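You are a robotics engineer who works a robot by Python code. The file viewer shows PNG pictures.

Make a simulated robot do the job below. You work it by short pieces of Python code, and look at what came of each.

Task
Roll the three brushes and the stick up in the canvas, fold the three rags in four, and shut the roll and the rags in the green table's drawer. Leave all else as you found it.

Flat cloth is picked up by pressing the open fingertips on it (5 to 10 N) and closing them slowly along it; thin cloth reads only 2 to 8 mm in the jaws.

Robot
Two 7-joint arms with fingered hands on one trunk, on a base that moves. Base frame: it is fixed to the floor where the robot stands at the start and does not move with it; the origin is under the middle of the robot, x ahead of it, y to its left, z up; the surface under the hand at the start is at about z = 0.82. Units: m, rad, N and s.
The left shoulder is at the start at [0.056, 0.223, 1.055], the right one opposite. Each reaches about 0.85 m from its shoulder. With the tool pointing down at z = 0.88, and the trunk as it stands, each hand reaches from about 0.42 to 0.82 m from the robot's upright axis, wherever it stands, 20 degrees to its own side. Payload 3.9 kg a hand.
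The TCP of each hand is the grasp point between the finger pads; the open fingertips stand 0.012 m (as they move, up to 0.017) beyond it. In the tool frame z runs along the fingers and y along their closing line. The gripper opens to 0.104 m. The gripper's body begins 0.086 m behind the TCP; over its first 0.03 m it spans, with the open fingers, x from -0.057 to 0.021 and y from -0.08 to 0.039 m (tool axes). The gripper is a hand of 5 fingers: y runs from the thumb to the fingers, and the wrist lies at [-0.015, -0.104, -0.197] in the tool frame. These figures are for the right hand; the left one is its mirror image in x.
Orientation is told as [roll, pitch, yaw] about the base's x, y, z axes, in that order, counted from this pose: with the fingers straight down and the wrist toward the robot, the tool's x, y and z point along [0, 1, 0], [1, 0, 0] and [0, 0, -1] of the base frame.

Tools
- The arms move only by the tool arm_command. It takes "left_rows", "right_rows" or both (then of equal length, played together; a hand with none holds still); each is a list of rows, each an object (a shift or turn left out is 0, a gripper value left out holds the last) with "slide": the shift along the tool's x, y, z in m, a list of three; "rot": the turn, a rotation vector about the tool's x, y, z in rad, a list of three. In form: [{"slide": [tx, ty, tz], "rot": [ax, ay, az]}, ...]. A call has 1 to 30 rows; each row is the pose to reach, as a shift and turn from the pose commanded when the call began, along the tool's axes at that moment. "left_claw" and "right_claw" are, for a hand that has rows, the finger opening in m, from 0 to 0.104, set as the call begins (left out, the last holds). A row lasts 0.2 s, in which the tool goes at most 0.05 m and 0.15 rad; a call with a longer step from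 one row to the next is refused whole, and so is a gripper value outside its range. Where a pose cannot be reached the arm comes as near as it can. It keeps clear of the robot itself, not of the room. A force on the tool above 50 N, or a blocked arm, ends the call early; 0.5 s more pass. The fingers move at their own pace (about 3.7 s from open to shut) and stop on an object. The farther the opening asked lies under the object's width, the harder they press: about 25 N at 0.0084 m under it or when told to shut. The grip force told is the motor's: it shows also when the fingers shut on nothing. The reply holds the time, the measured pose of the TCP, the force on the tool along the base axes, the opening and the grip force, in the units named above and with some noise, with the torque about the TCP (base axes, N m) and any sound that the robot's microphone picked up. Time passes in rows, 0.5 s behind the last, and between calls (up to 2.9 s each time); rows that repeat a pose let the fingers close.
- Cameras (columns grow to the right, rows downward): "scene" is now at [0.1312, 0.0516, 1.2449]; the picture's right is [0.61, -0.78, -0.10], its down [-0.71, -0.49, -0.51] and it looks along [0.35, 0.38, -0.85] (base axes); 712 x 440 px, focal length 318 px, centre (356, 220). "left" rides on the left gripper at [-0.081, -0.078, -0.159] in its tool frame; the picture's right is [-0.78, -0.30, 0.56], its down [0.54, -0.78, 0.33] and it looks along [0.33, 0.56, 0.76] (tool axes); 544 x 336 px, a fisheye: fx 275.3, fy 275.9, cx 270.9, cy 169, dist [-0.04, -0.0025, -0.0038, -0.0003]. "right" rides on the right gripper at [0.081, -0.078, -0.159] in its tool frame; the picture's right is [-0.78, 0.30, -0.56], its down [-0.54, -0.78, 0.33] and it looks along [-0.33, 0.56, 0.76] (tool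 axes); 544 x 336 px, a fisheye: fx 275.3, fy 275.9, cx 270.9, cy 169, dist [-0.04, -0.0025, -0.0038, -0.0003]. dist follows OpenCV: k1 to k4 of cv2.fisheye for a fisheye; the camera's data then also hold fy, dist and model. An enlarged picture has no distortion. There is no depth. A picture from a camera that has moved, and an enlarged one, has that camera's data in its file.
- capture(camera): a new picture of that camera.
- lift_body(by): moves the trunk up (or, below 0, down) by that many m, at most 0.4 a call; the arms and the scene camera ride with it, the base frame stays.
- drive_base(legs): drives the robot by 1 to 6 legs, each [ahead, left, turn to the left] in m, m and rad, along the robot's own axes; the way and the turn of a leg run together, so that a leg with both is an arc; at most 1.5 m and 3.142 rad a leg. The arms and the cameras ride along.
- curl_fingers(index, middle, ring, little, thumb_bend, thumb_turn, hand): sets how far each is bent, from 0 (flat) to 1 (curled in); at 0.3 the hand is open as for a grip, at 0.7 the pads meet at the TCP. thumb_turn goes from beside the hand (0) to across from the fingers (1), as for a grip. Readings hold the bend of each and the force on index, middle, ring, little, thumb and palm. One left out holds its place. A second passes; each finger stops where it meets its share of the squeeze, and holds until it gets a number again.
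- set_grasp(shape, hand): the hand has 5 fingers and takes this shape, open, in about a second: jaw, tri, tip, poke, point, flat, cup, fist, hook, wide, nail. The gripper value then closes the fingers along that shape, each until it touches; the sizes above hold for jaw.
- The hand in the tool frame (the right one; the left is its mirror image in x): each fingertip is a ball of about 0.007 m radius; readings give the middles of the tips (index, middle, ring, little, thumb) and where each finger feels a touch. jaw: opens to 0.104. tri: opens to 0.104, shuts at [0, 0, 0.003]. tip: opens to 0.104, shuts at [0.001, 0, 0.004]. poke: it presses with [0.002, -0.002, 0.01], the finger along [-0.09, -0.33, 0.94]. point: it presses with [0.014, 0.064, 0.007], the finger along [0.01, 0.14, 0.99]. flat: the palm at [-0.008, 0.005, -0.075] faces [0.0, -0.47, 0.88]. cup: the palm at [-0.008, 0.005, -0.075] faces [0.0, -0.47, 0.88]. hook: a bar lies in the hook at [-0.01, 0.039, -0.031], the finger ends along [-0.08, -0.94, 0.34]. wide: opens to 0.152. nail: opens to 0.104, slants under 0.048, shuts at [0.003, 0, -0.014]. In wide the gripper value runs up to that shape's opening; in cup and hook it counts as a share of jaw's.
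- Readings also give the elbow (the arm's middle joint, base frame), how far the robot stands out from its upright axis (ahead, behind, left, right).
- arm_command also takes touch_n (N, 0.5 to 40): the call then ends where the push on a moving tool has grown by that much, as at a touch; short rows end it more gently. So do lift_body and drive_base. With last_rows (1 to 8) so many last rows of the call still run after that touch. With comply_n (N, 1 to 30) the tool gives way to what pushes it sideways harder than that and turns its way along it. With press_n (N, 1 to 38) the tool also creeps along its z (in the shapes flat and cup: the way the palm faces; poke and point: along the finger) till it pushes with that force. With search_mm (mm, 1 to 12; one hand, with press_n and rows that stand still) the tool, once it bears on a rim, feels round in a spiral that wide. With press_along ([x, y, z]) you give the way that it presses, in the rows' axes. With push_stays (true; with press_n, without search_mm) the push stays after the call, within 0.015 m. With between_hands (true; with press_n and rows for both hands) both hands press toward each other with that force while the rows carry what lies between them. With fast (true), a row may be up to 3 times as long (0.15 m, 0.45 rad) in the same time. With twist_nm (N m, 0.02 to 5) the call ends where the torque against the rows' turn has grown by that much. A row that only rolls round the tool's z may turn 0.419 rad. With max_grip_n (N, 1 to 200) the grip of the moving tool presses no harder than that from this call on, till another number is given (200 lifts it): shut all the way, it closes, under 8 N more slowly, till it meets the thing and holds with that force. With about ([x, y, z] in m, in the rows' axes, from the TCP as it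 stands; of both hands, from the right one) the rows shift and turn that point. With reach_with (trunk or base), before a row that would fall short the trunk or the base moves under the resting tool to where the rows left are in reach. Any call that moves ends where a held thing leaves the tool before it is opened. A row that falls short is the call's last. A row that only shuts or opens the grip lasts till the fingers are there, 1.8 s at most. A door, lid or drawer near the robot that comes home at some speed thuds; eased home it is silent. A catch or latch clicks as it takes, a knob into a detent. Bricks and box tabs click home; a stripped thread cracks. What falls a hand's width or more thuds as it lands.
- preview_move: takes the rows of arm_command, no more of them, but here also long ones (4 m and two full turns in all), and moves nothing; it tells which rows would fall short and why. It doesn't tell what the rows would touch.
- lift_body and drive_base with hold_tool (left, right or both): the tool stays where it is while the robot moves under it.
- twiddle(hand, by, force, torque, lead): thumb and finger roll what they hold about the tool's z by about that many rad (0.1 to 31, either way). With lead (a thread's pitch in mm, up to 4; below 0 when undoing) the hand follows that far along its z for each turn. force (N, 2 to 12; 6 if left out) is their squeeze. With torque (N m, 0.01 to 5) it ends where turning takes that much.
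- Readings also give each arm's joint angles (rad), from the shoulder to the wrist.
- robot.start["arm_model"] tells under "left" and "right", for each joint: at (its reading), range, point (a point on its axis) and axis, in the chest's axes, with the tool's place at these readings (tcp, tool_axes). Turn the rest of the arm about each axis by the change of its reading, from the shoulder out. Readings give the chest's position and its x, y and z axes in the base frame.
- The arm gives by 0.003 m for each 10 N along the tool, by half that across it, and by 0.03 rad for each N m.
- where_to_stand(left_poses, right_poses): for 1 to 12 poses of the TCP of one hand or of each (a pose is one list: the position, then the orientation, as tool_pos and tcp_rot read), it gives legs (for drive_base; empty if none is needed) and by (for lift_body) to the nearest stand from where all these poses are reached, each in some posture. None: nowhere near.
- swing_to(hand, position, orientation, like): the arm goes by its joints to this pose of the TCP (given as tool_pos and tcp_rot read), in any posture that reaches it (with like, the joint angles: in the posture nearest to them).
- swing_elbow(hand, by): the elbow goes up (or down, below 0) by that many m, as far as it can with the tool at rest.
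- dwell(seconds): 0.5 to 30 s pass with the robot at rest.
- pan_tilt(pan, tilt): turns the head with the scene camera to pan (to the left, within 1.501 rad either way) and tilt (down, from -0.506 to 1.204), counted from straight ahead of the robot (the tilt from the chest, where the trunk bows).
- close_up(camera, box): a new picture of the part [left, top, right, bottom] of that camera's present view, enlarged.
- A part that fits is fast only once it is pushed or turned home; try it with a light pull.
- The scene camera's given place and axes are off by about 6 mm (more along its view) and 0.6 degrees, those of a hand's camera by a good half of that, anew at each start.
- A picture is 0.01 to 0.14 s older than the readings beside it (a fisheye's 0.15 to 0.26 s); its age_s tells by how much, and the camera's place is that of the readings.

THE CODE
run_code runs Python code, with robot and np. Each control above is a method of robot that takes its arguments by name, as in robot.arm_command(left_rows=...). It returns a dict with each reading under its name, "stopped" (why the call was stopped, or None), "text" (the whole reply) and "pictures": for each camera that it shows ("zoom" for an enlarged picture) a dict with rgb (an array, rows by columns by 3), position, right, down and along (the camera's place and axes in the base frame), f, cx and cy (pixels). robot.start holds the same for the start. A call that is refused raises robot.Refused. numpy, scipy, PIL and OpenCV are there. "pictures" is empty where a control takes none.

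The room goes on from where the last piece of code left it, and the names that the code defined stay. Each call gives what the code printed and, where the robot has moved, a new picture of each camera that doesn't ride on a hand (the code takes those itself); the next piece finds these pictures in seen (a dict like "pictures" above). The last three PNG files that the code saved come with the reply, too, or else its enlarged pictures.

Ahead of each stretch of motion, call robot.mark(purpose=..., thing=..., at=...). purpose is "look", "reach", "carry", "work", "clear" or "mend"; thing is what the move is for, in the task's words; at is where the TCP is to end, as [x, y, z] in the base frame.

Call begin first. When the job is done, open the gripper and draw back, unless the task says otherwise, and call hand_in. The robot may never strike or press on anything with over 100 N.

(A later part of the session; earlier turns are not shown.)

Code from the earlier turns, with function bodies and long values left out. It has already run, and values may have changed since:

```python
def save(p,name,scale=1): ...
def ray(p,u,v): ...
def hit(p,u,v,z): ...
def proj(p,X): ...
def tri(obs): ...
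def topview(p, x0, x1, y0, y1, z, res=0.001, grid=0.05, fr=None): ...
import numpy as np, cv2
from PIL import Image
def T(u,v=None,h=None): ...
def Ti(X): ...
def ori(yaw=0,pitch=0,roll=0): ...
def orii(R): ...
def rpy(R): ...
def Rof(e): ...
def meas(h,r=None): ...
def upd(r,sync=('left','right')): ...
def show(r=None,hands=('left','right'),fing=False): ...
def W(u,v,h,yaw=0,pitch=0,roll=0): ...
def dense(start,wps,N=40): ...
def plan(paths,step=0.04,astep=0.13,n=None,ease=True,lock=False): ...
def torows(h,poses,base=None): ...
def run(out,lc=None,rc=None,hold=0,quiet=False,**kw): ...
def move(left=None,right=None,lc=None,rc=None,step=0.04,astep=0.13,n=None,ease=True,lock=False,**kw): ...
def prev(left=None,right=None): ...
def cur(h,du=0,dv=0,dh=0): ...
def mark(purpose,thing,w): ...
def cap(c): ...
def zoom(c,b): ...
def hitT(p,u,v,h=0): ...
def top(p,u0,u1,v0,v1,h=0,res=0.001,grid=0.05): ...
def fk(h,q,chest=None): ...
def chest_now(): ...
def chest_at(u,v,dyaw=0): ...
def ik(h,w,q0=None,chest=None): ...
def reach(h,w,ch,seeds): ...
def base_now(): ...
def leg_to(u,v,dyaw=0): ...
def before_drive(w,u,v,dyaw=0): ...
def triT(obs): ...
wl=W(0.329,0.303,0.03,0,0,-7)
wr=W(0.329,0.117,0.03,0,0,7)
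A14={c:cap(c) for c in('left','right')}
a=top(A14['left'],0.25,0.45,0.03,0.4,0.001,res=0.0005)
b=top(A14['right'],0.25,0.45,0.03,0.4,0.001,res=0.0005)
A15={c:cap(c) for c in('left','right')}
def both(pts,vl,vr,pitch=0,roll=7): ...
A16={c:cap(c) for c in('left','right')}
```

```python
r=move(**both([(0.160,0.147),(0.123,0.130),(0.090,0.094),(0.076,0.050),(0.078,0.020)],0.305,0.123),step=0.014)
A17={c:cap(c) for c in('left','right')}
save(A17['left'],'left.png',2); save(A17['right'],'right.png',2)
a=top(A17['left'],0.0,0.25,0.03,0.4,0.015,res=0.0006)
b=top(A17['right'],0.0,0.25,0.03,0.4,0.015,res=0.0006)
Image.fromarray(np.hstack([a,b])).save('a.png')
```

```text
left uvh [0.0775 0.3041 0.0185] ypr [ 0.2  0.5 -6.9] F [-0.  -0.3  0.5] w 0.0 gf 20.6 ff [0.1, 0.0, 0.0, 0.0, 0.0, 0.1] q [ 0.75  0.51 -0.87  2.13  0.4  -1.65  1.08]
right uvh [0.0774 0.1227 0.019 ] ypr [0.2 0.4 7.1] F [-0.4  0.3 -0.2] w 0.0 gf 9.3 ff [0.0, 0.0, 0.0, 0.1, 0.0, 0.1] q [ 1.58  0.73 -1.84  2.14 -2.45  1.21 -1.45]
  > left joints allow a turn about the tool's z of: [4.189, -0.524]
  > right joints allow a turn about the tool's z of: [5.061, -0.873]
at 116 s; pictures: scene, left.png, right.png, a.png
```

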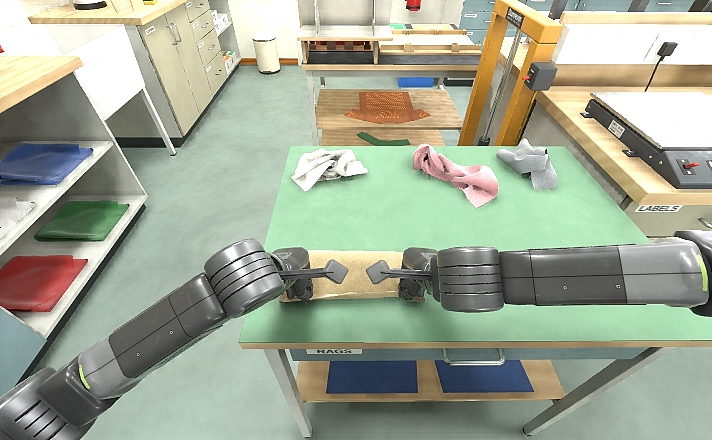

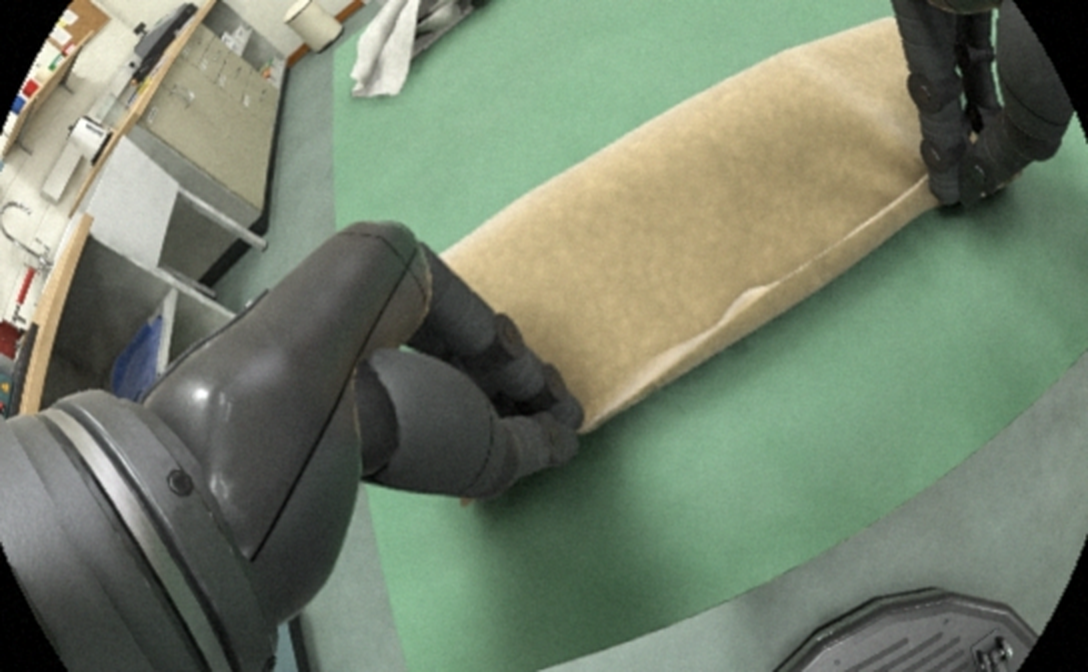

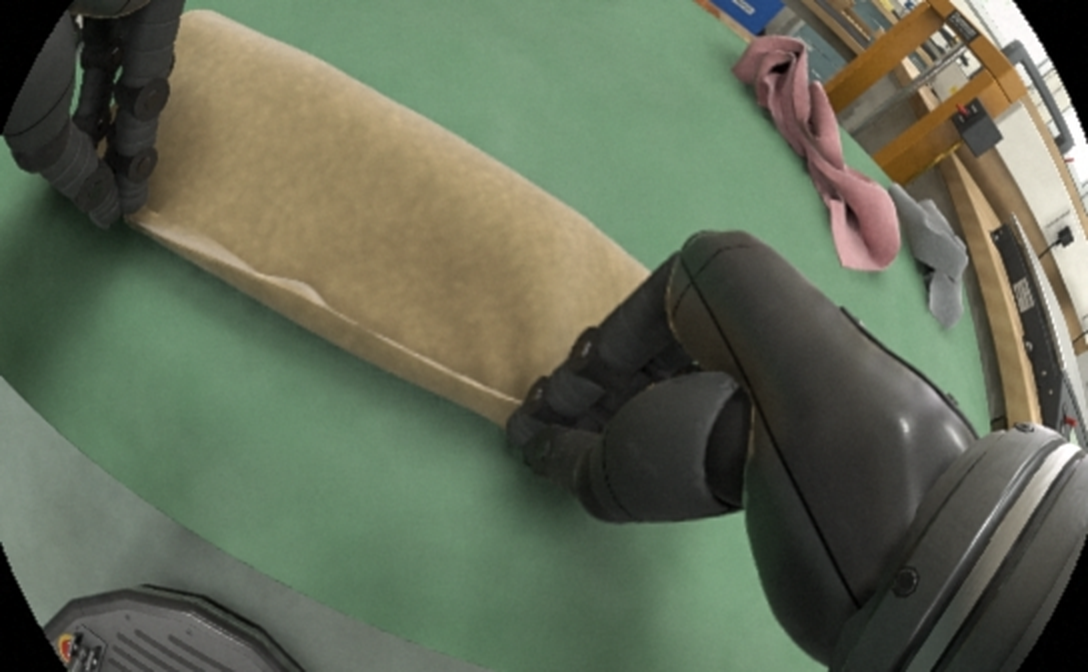

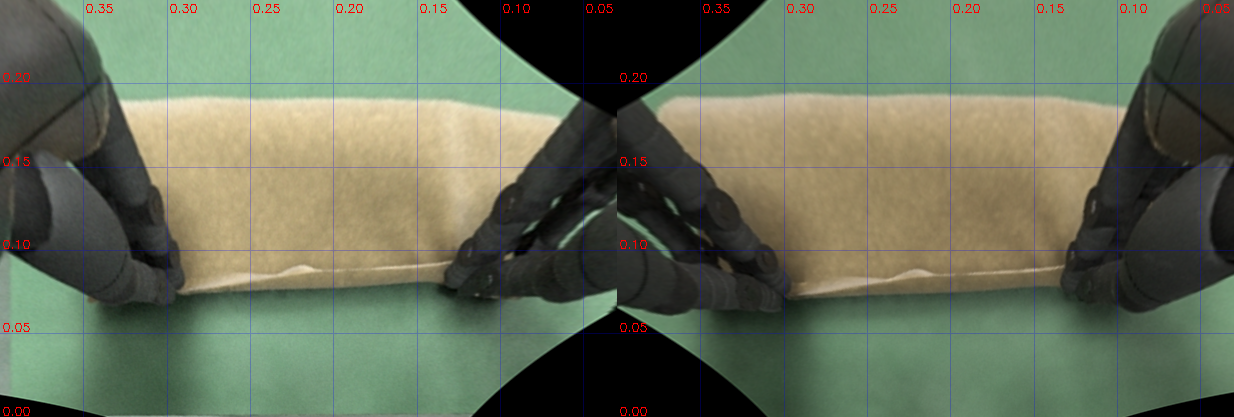

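```python
mark('clear','canvas',W(0.05,0.123,0.03))
r=move(**both([(0.072,0.017)],0.305,0.123),lc=0.025,rc=0.025,n=3,ease=False,quiet=True)
r=move(**both([(0.05,0.019),(0.038,0.035)],0.305,0.123),step=0.012,quiet=True)
mark('reach','the roll',W(0.155,0.215,0.06))
r=move(left=[W(0.06,0.38,0.07,-15,0,-7),W(0.15,0.46,0.08,-45,0,0)],right=[W(0.07,0.135,0.065,0,0,5),W(0.153,0.215,0.06,0,0,3)],rc=0.085,step=0.03)
A18={c:cap(c) for c in('left','right')}
save(A18['left'],'left.png',2); save(A18['right'],'right.png',2)
a=top(A18['left'],0.0,0.25,0.03,0.4,0.015,res=0.0006)
b=top(A18['right'],0.0,0.25,0.03,0.4,0.015,res=0.0006)
Image.fromarray(np.hstack([a,b])).save('a.png')
```

```text
left uvh [0.1495 0.4601 0.079 ] ypr [-44.6  -0.4  -0.2] F [0.  0.  0.5] w 0.0231 gf 0.0 ff [0.0, 0.0, 0.1, 0.0, 0.0, 0.0] q [ 0.9   0.86 -0.62  1.75  1.27 -1.31 -0.19]
right uvh [0.1534 0.2151 0.0603] ypr [0.1 0.1 3.1] F [ 0.   0.  -0.3] w 0.084 gf 0.0 ff [0.0, 0.0, 0.0, 0.0, 0.0, 0.0] q [ 1.66  0.37 -1.75  1.75 -2.25  1.28 -1.58]
  > left joints allow a turn about the tool's z of: [2.793, -2.967]
  > right joints allow a turn about the tool's z of: [2.269, -0.873]
at 122 s; pictures: scene, left.png, right.png, a.png
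```

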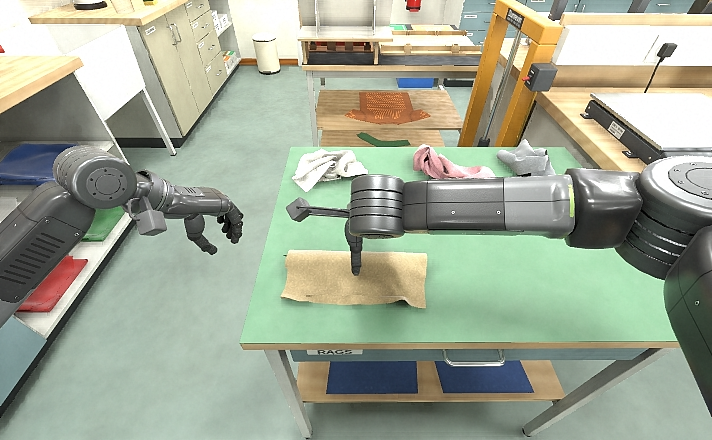

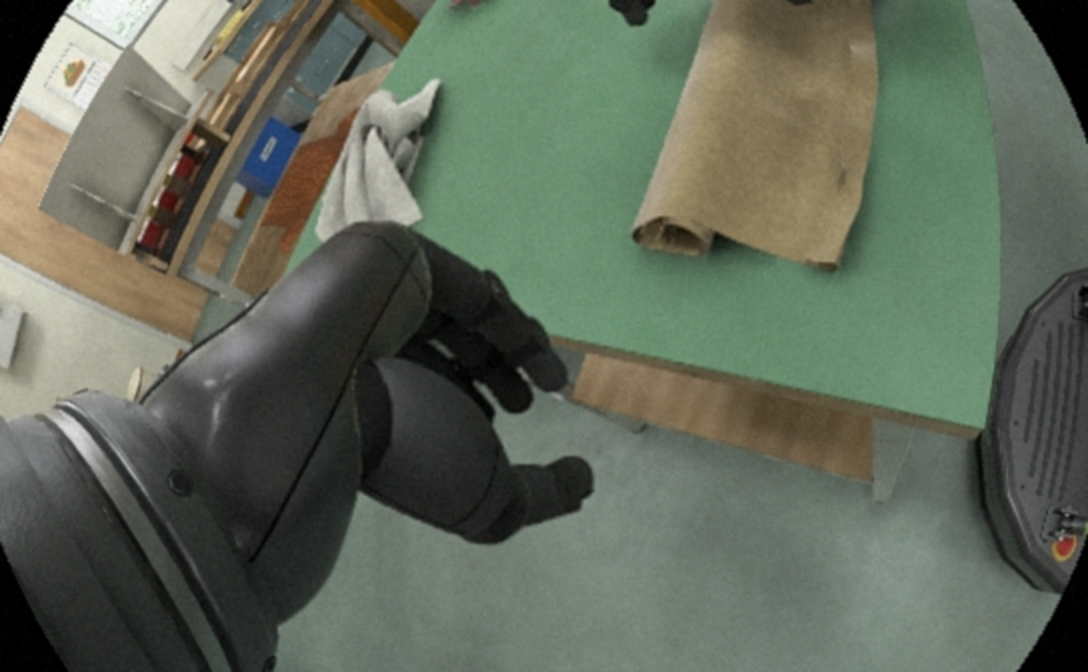

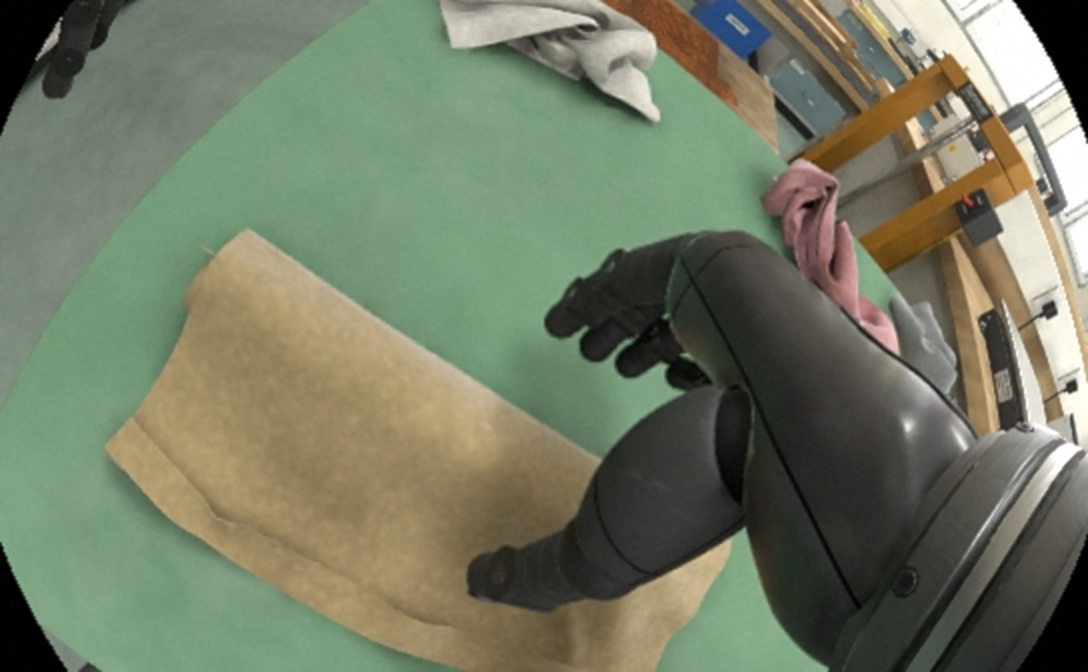

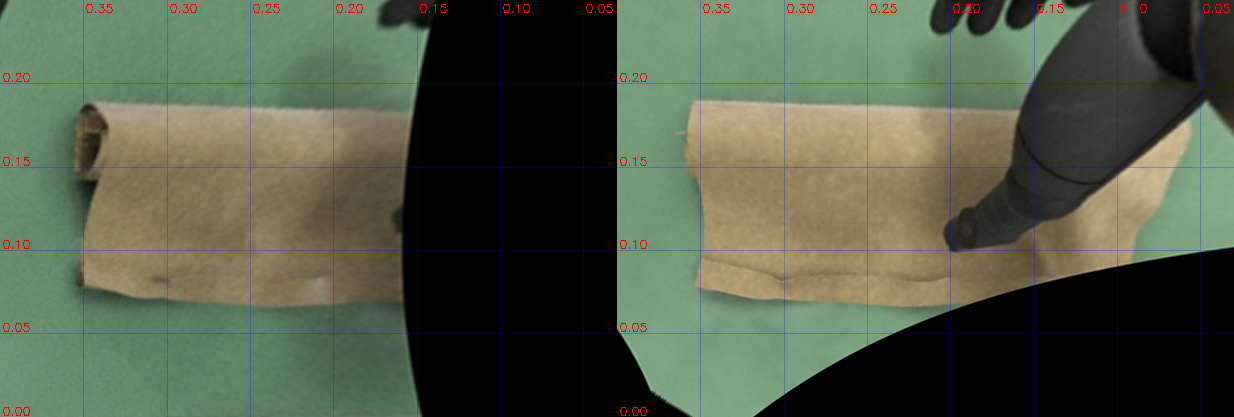

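```python
za=zoom('left',[305,60,435,150]); save(za,'za.png',2)
zs=zoom('scene',[265,235,445,320]); save(zs,'z.png',2)
```

```text
at 122 s; pictures: za.png, z.png
```

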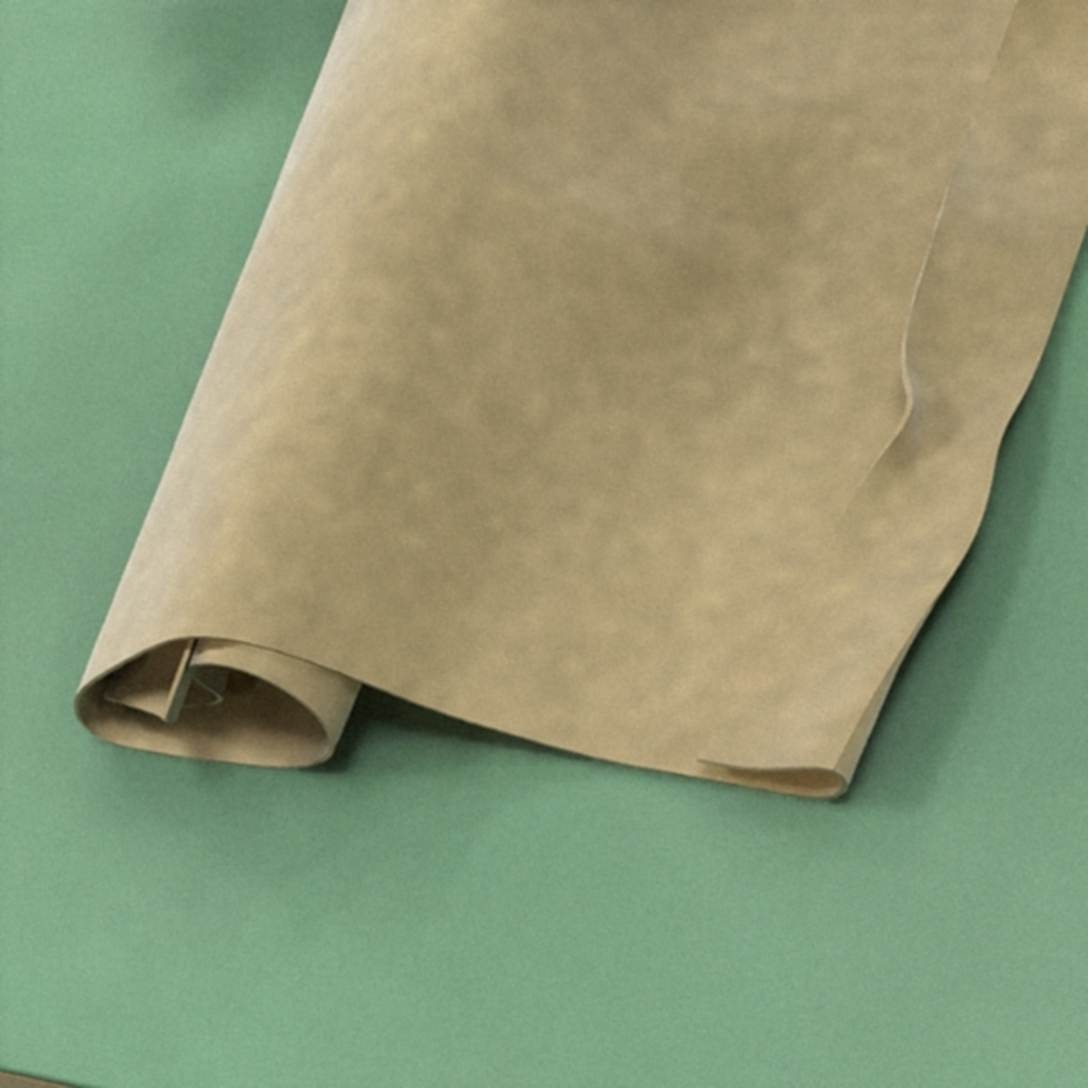

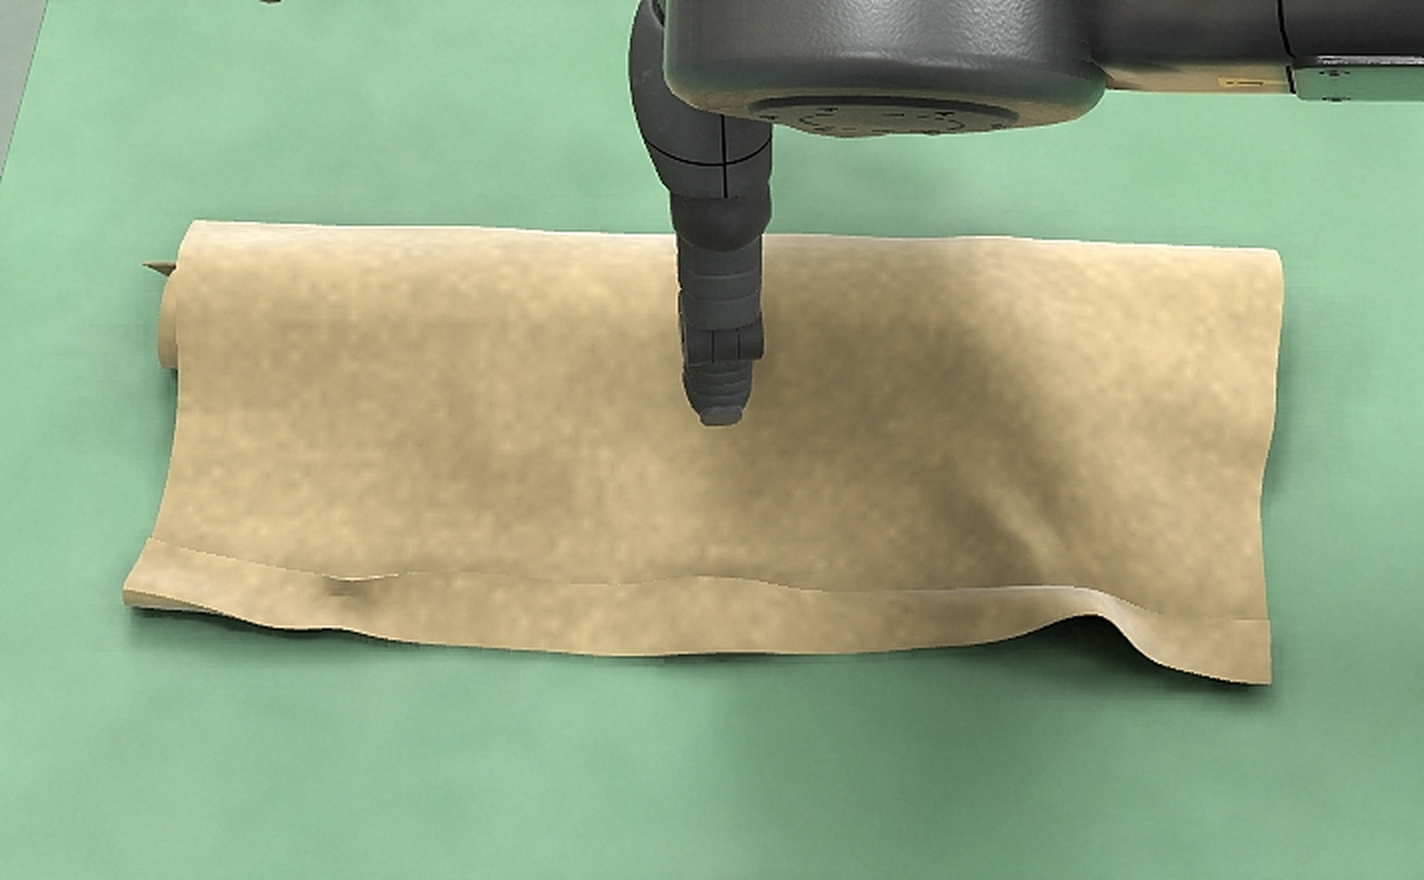

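```python
mark('reach','the roll',W(0.157,0.222,0.016))
r=move(right=[W(0.157,0.222,0.0155,-1.5,0,3)],rc=0.068,step=0.01,quiet=True)
r=move(right=[cur('right')],rc=0.0,max_grip_n=12,n=1,hold=6)
show(hands=['right'],fing=True)
A19={c:cap(c) for c in('left','right')}
save(A19['right'],'right.png',2)
za=zoom('left',[290,0,450,150]); save(za,'za.png',2)
```

```text
right uvh [0.1567 0.2221 0.0167] ypr [-1.4 -0.1  3. ] F [-0.7 -0.2  1.8] w 0.0195 gf 8.6 ff [6.8, 3.7, 2.3, 0.1, 12.9, 0.0] q [ 1.58  0.32 -1.8   1.69 -2.34  1.25 -1.52]
  > right_touch: [[0.0069, 0.0079, 0.0053], [-0.0102, 0.0055, 0.0058], [-0.0264, 0.0016, 0.0007], -, [0.0017, -0.0331, 0.0037]]
  > right joints allow a turn about the tool's z of: [2.094, -0.873]
right uvh [0.1567 0.2221 0.0167] ypr [-1.4 -0.1  3. ] F [-0.7 -0.2  1.8] w 0.0195 gf 8.6 ff [6.8, 3.7, 2.3, 0.1, 12.9, 0.0] q [ 1.58  0.32 -1.8   1.69 -2.34  1.25 -1.52]
  tips [[0.169, 0.228, 0.0122], [0.1663, 0.2115, 0.0096], [0.1627, 0.1942, 0.0145], [0.1588, 0.179, 0.0266], [0.1173, 0.2251, 0.0131]] bend [0.65, 0.66, 0.7, 0.71, 0.54, 0.99]
  > right_touch: [[0.0069, 0.0079, 0.0053], [-0.0102, 0.0055, 0.0058], [-0.0264, 0.0016, 0.0007], -, [0.0017, -0.0331, 0.0037]]
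  > right joints allow a turn about the tool's z of: [2.094, -0.873]
at 130 s; pictures: scene, right.png, za.png
```

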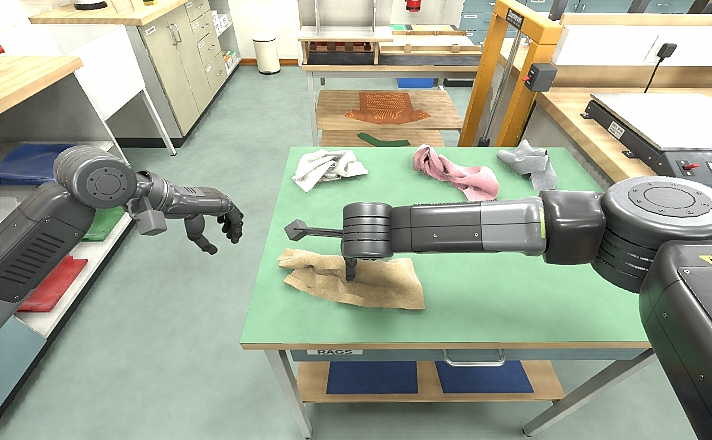

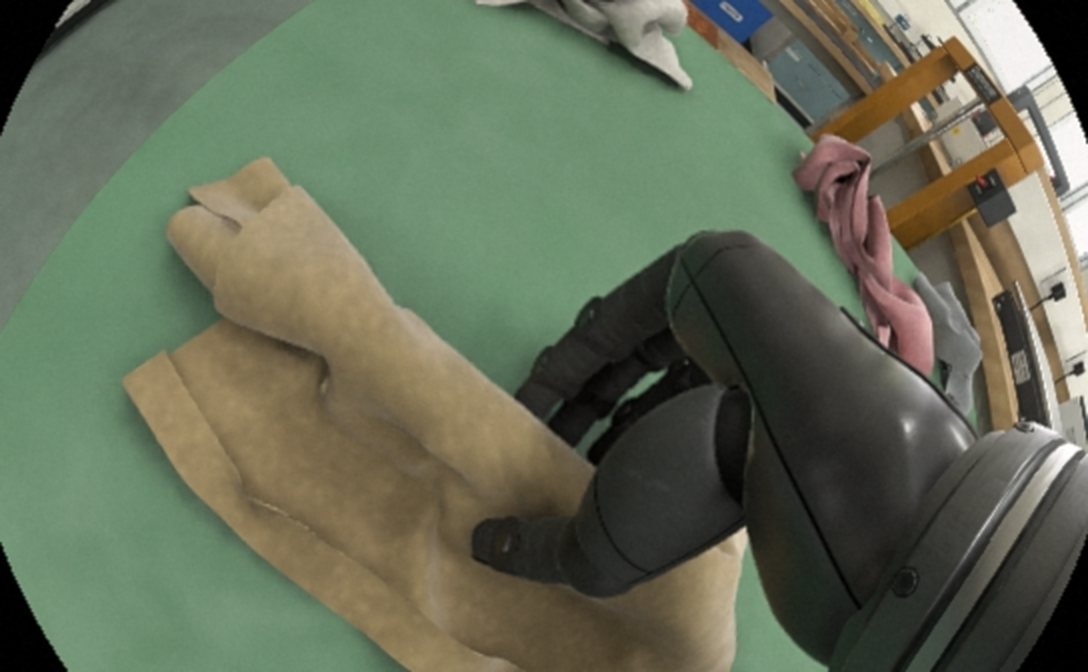

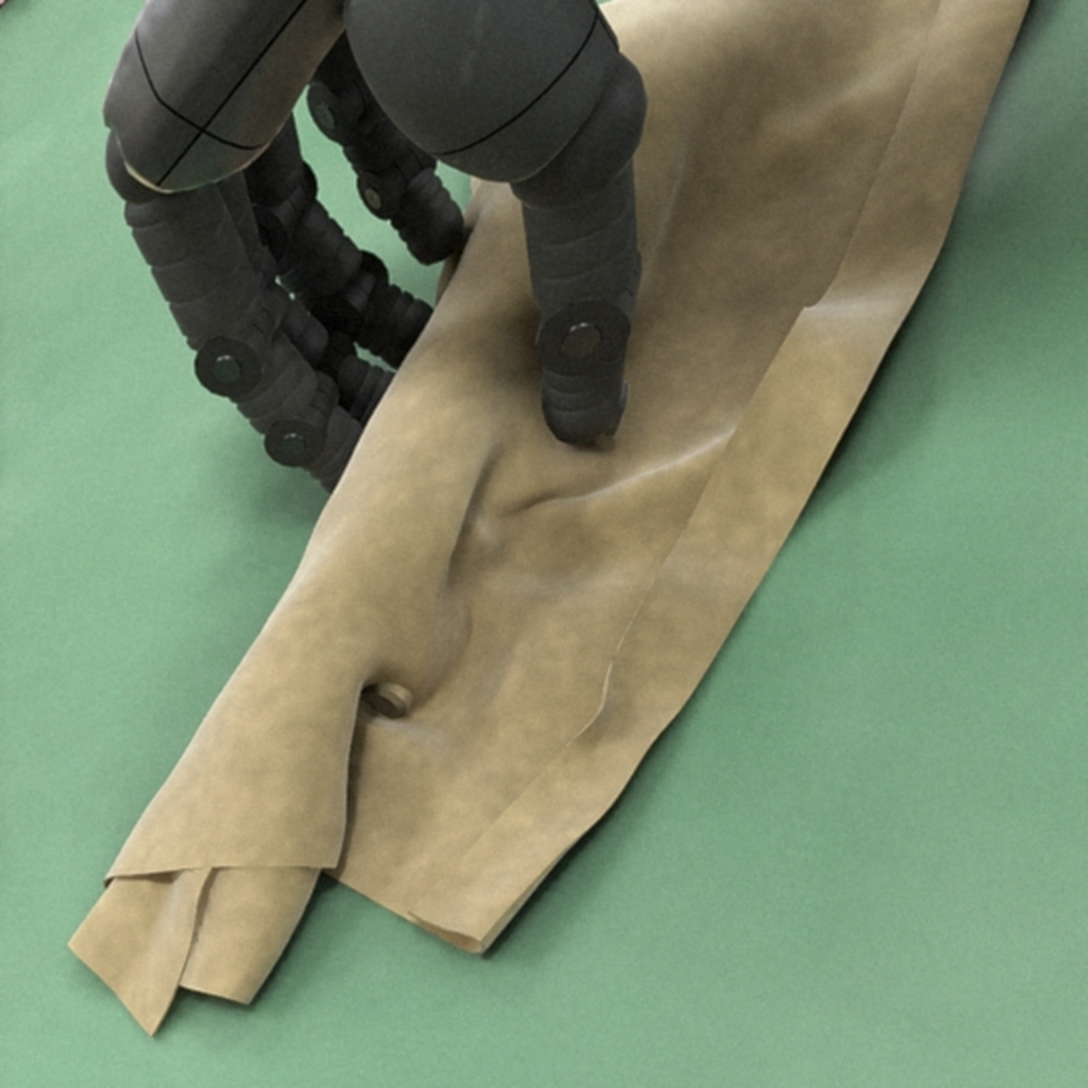

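```python
zb_=zoom('right',[130,160,200,230]); save(zb_,'zb.png')
zs=zoom('scene',[265,235,445,320]); save(zs,'z.png',2)
a=top(A19['left'],0.0,0.25,0.03,0.42,0.015,res=0.0006)
b=top(A19['right'],0.0,0.25,0.03,0.42,0.015,res=0.0006)
Image.fromarray(np.hstack([a,b])).save('a.png')
print(triT([(za,385/2,700/2),(A19['right'],323/2,386/2)]))
```

```text
(array([0.1388, 0.2958, 0.0161]), [0.0005, 0.0005])
at 134 s; pictures: zb.png, z.png, a.png
```

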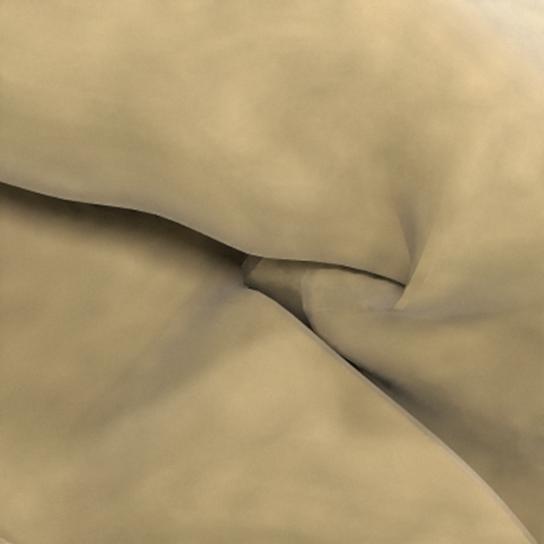

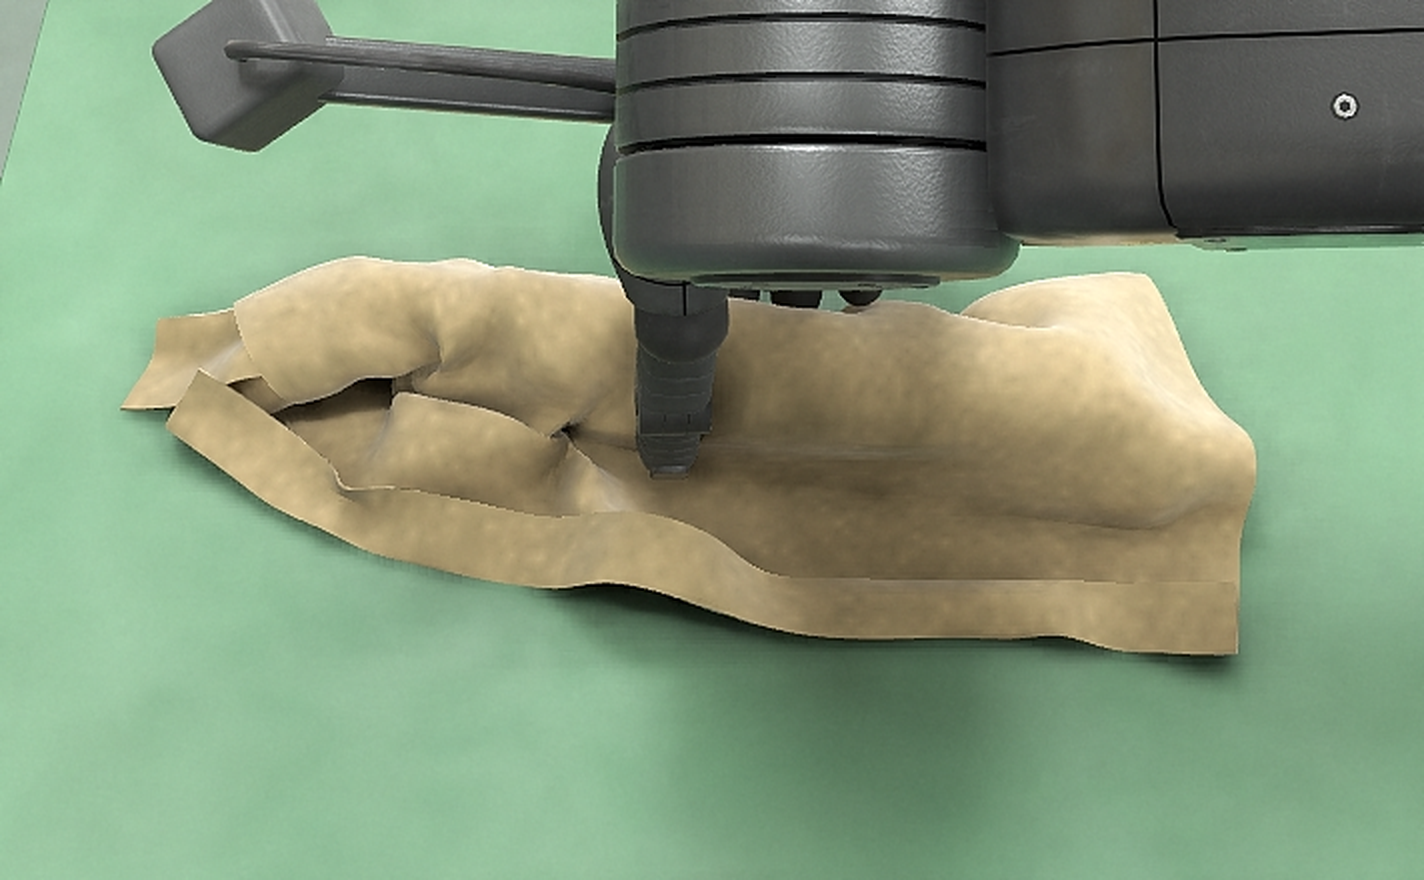

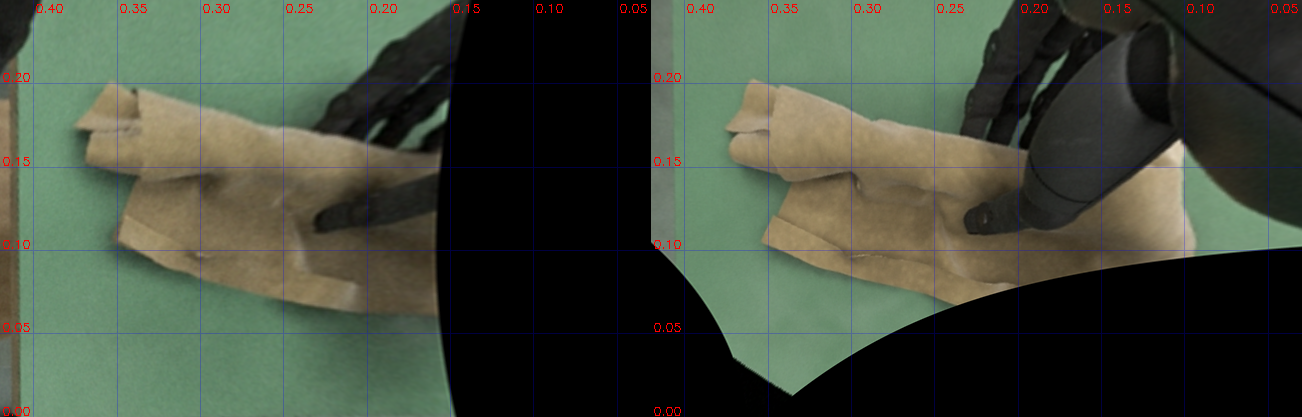

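```python
mark('mend','the roll, which creeps in the grip',cur('right',0,0,0.04))
r=move(right=[cur('right',-0.005,0,0.0)],rc=0.075,n=2,hold=3,quiet=True)
r=move(right=[cur('right',0,0,0.045)],step=0.015)
A20={c:cap(c) for c in('left','right')}
save(A20['right'],'right.png',2)
za=zoom('left',[290,0,450,150]); save(za,'za.png',2)
zs=zoom('scene',[265,235,445,320]); save(zs,'z.png',2)
```

```text
right uvh [0.1519 0.2218 0.0607] ypr [-1.4 -0.2  2.9] F [-0.4 -0.  -0.4] w 0.0749 gf 0.0 ff [0.0, 0.1, 0.1, 0.0, 0.0, 0.0] q [ 1.66  0.34 -1.75  1.75 -2.26  1.31 -1.54]
  > right joints allow a turn about the tool's z of: [2.269, -1.047]
at 137 s; pictures: scene, right.png, za.png, z.png
```

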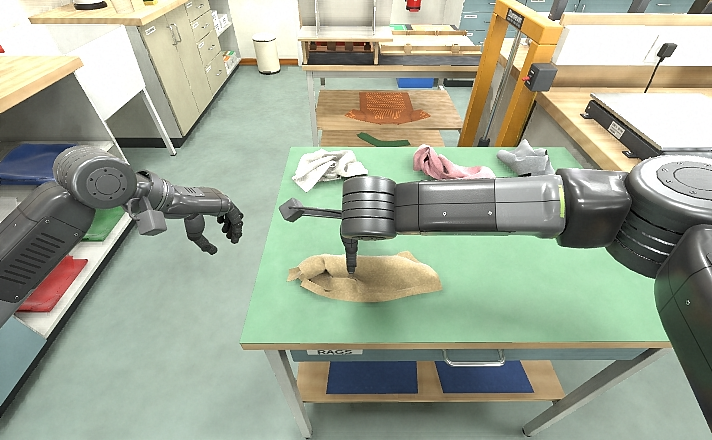

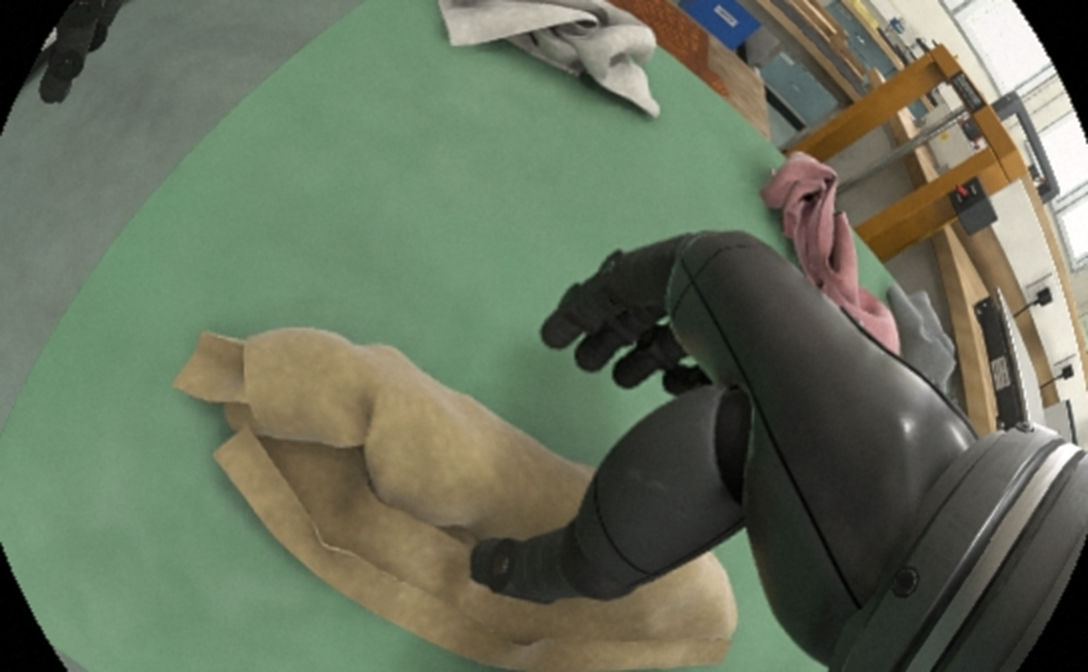

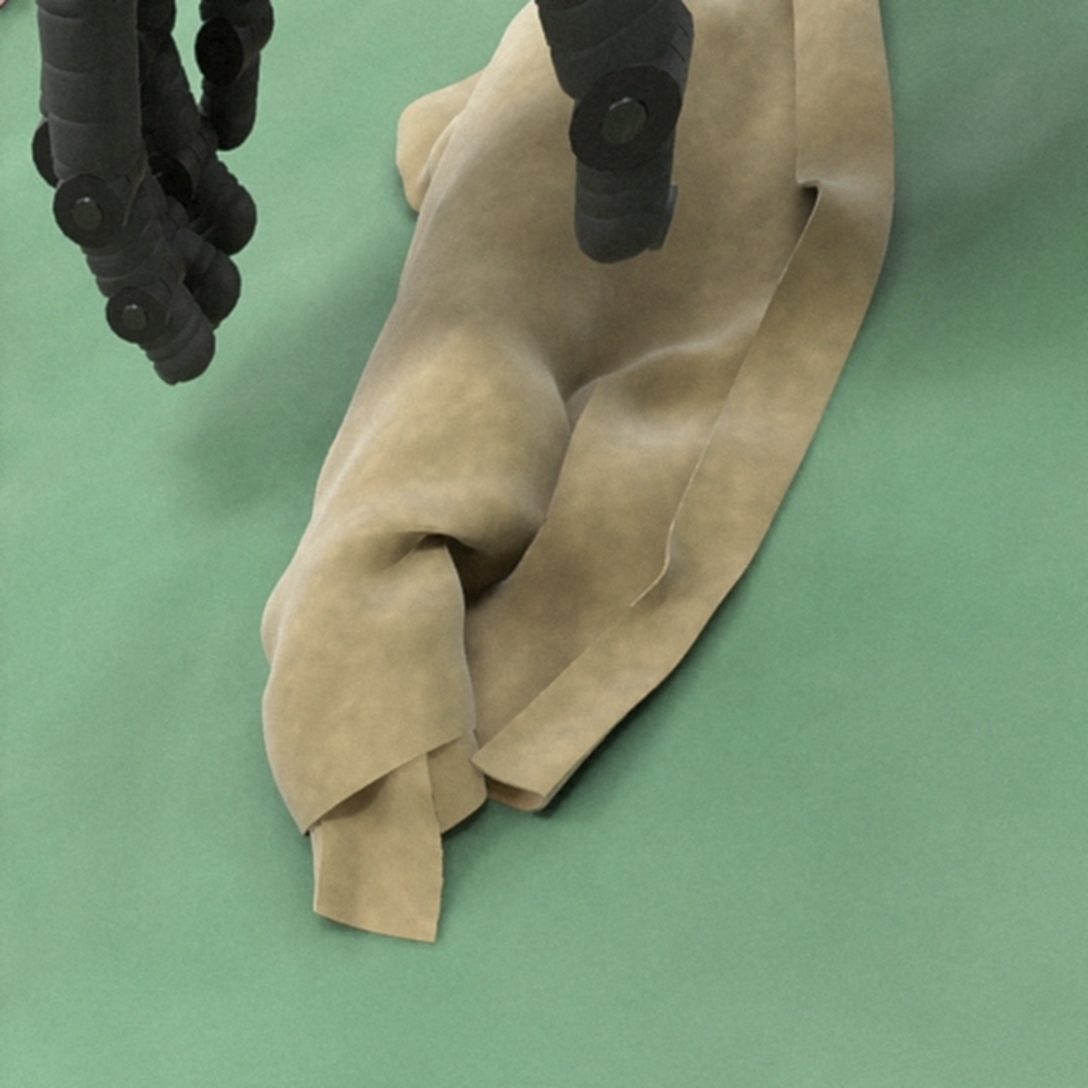

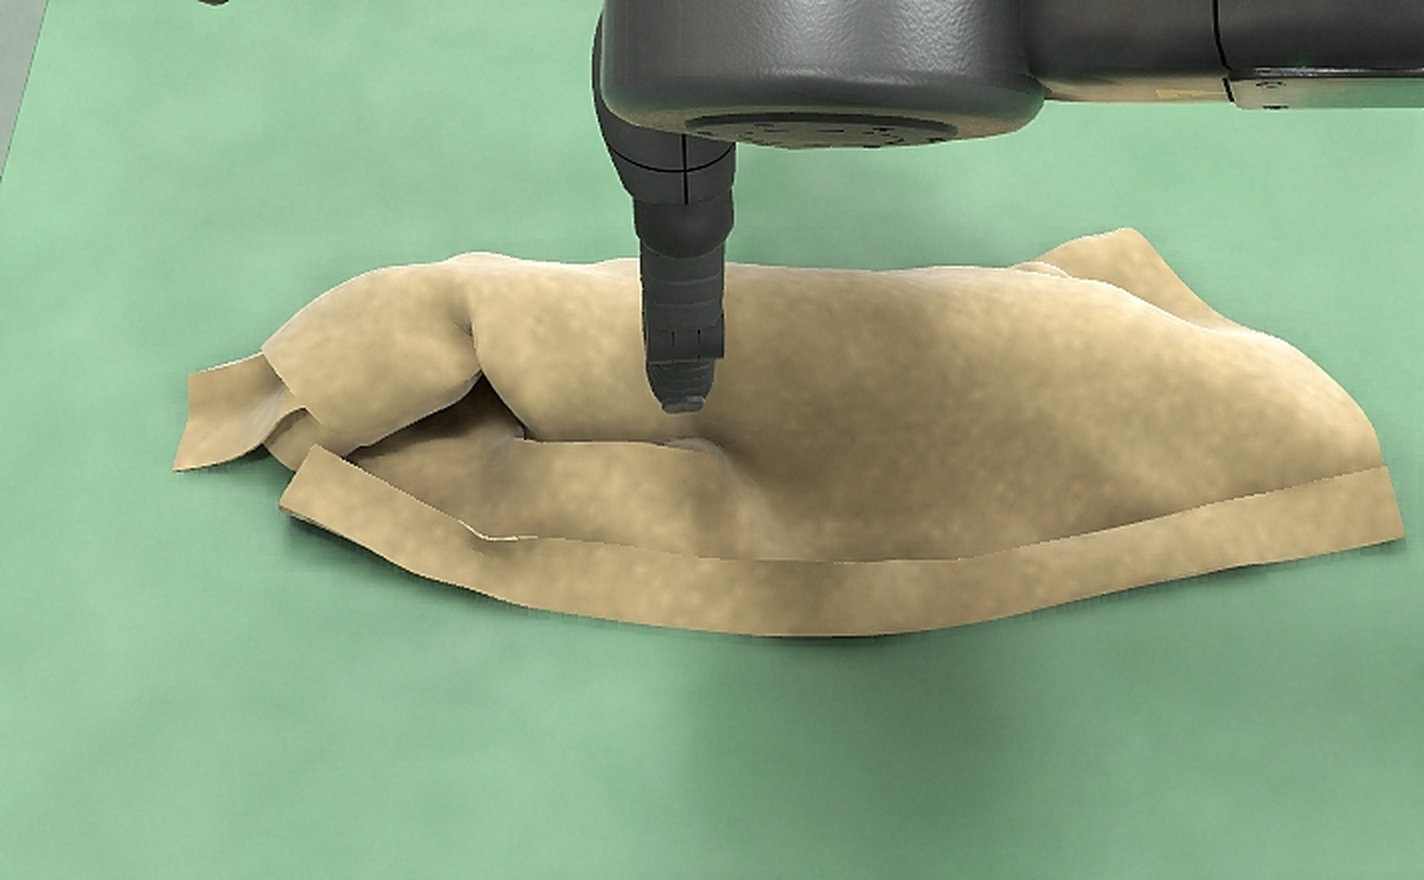

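```python
zs=zoom('scene',[265,235,465,320]); save(zs,'z.png',2)
za=zoom('left',[290,0,450,150]); save(za,'za.png',2)
```

```text
at 137 s; pictures: z.png, za.png
```

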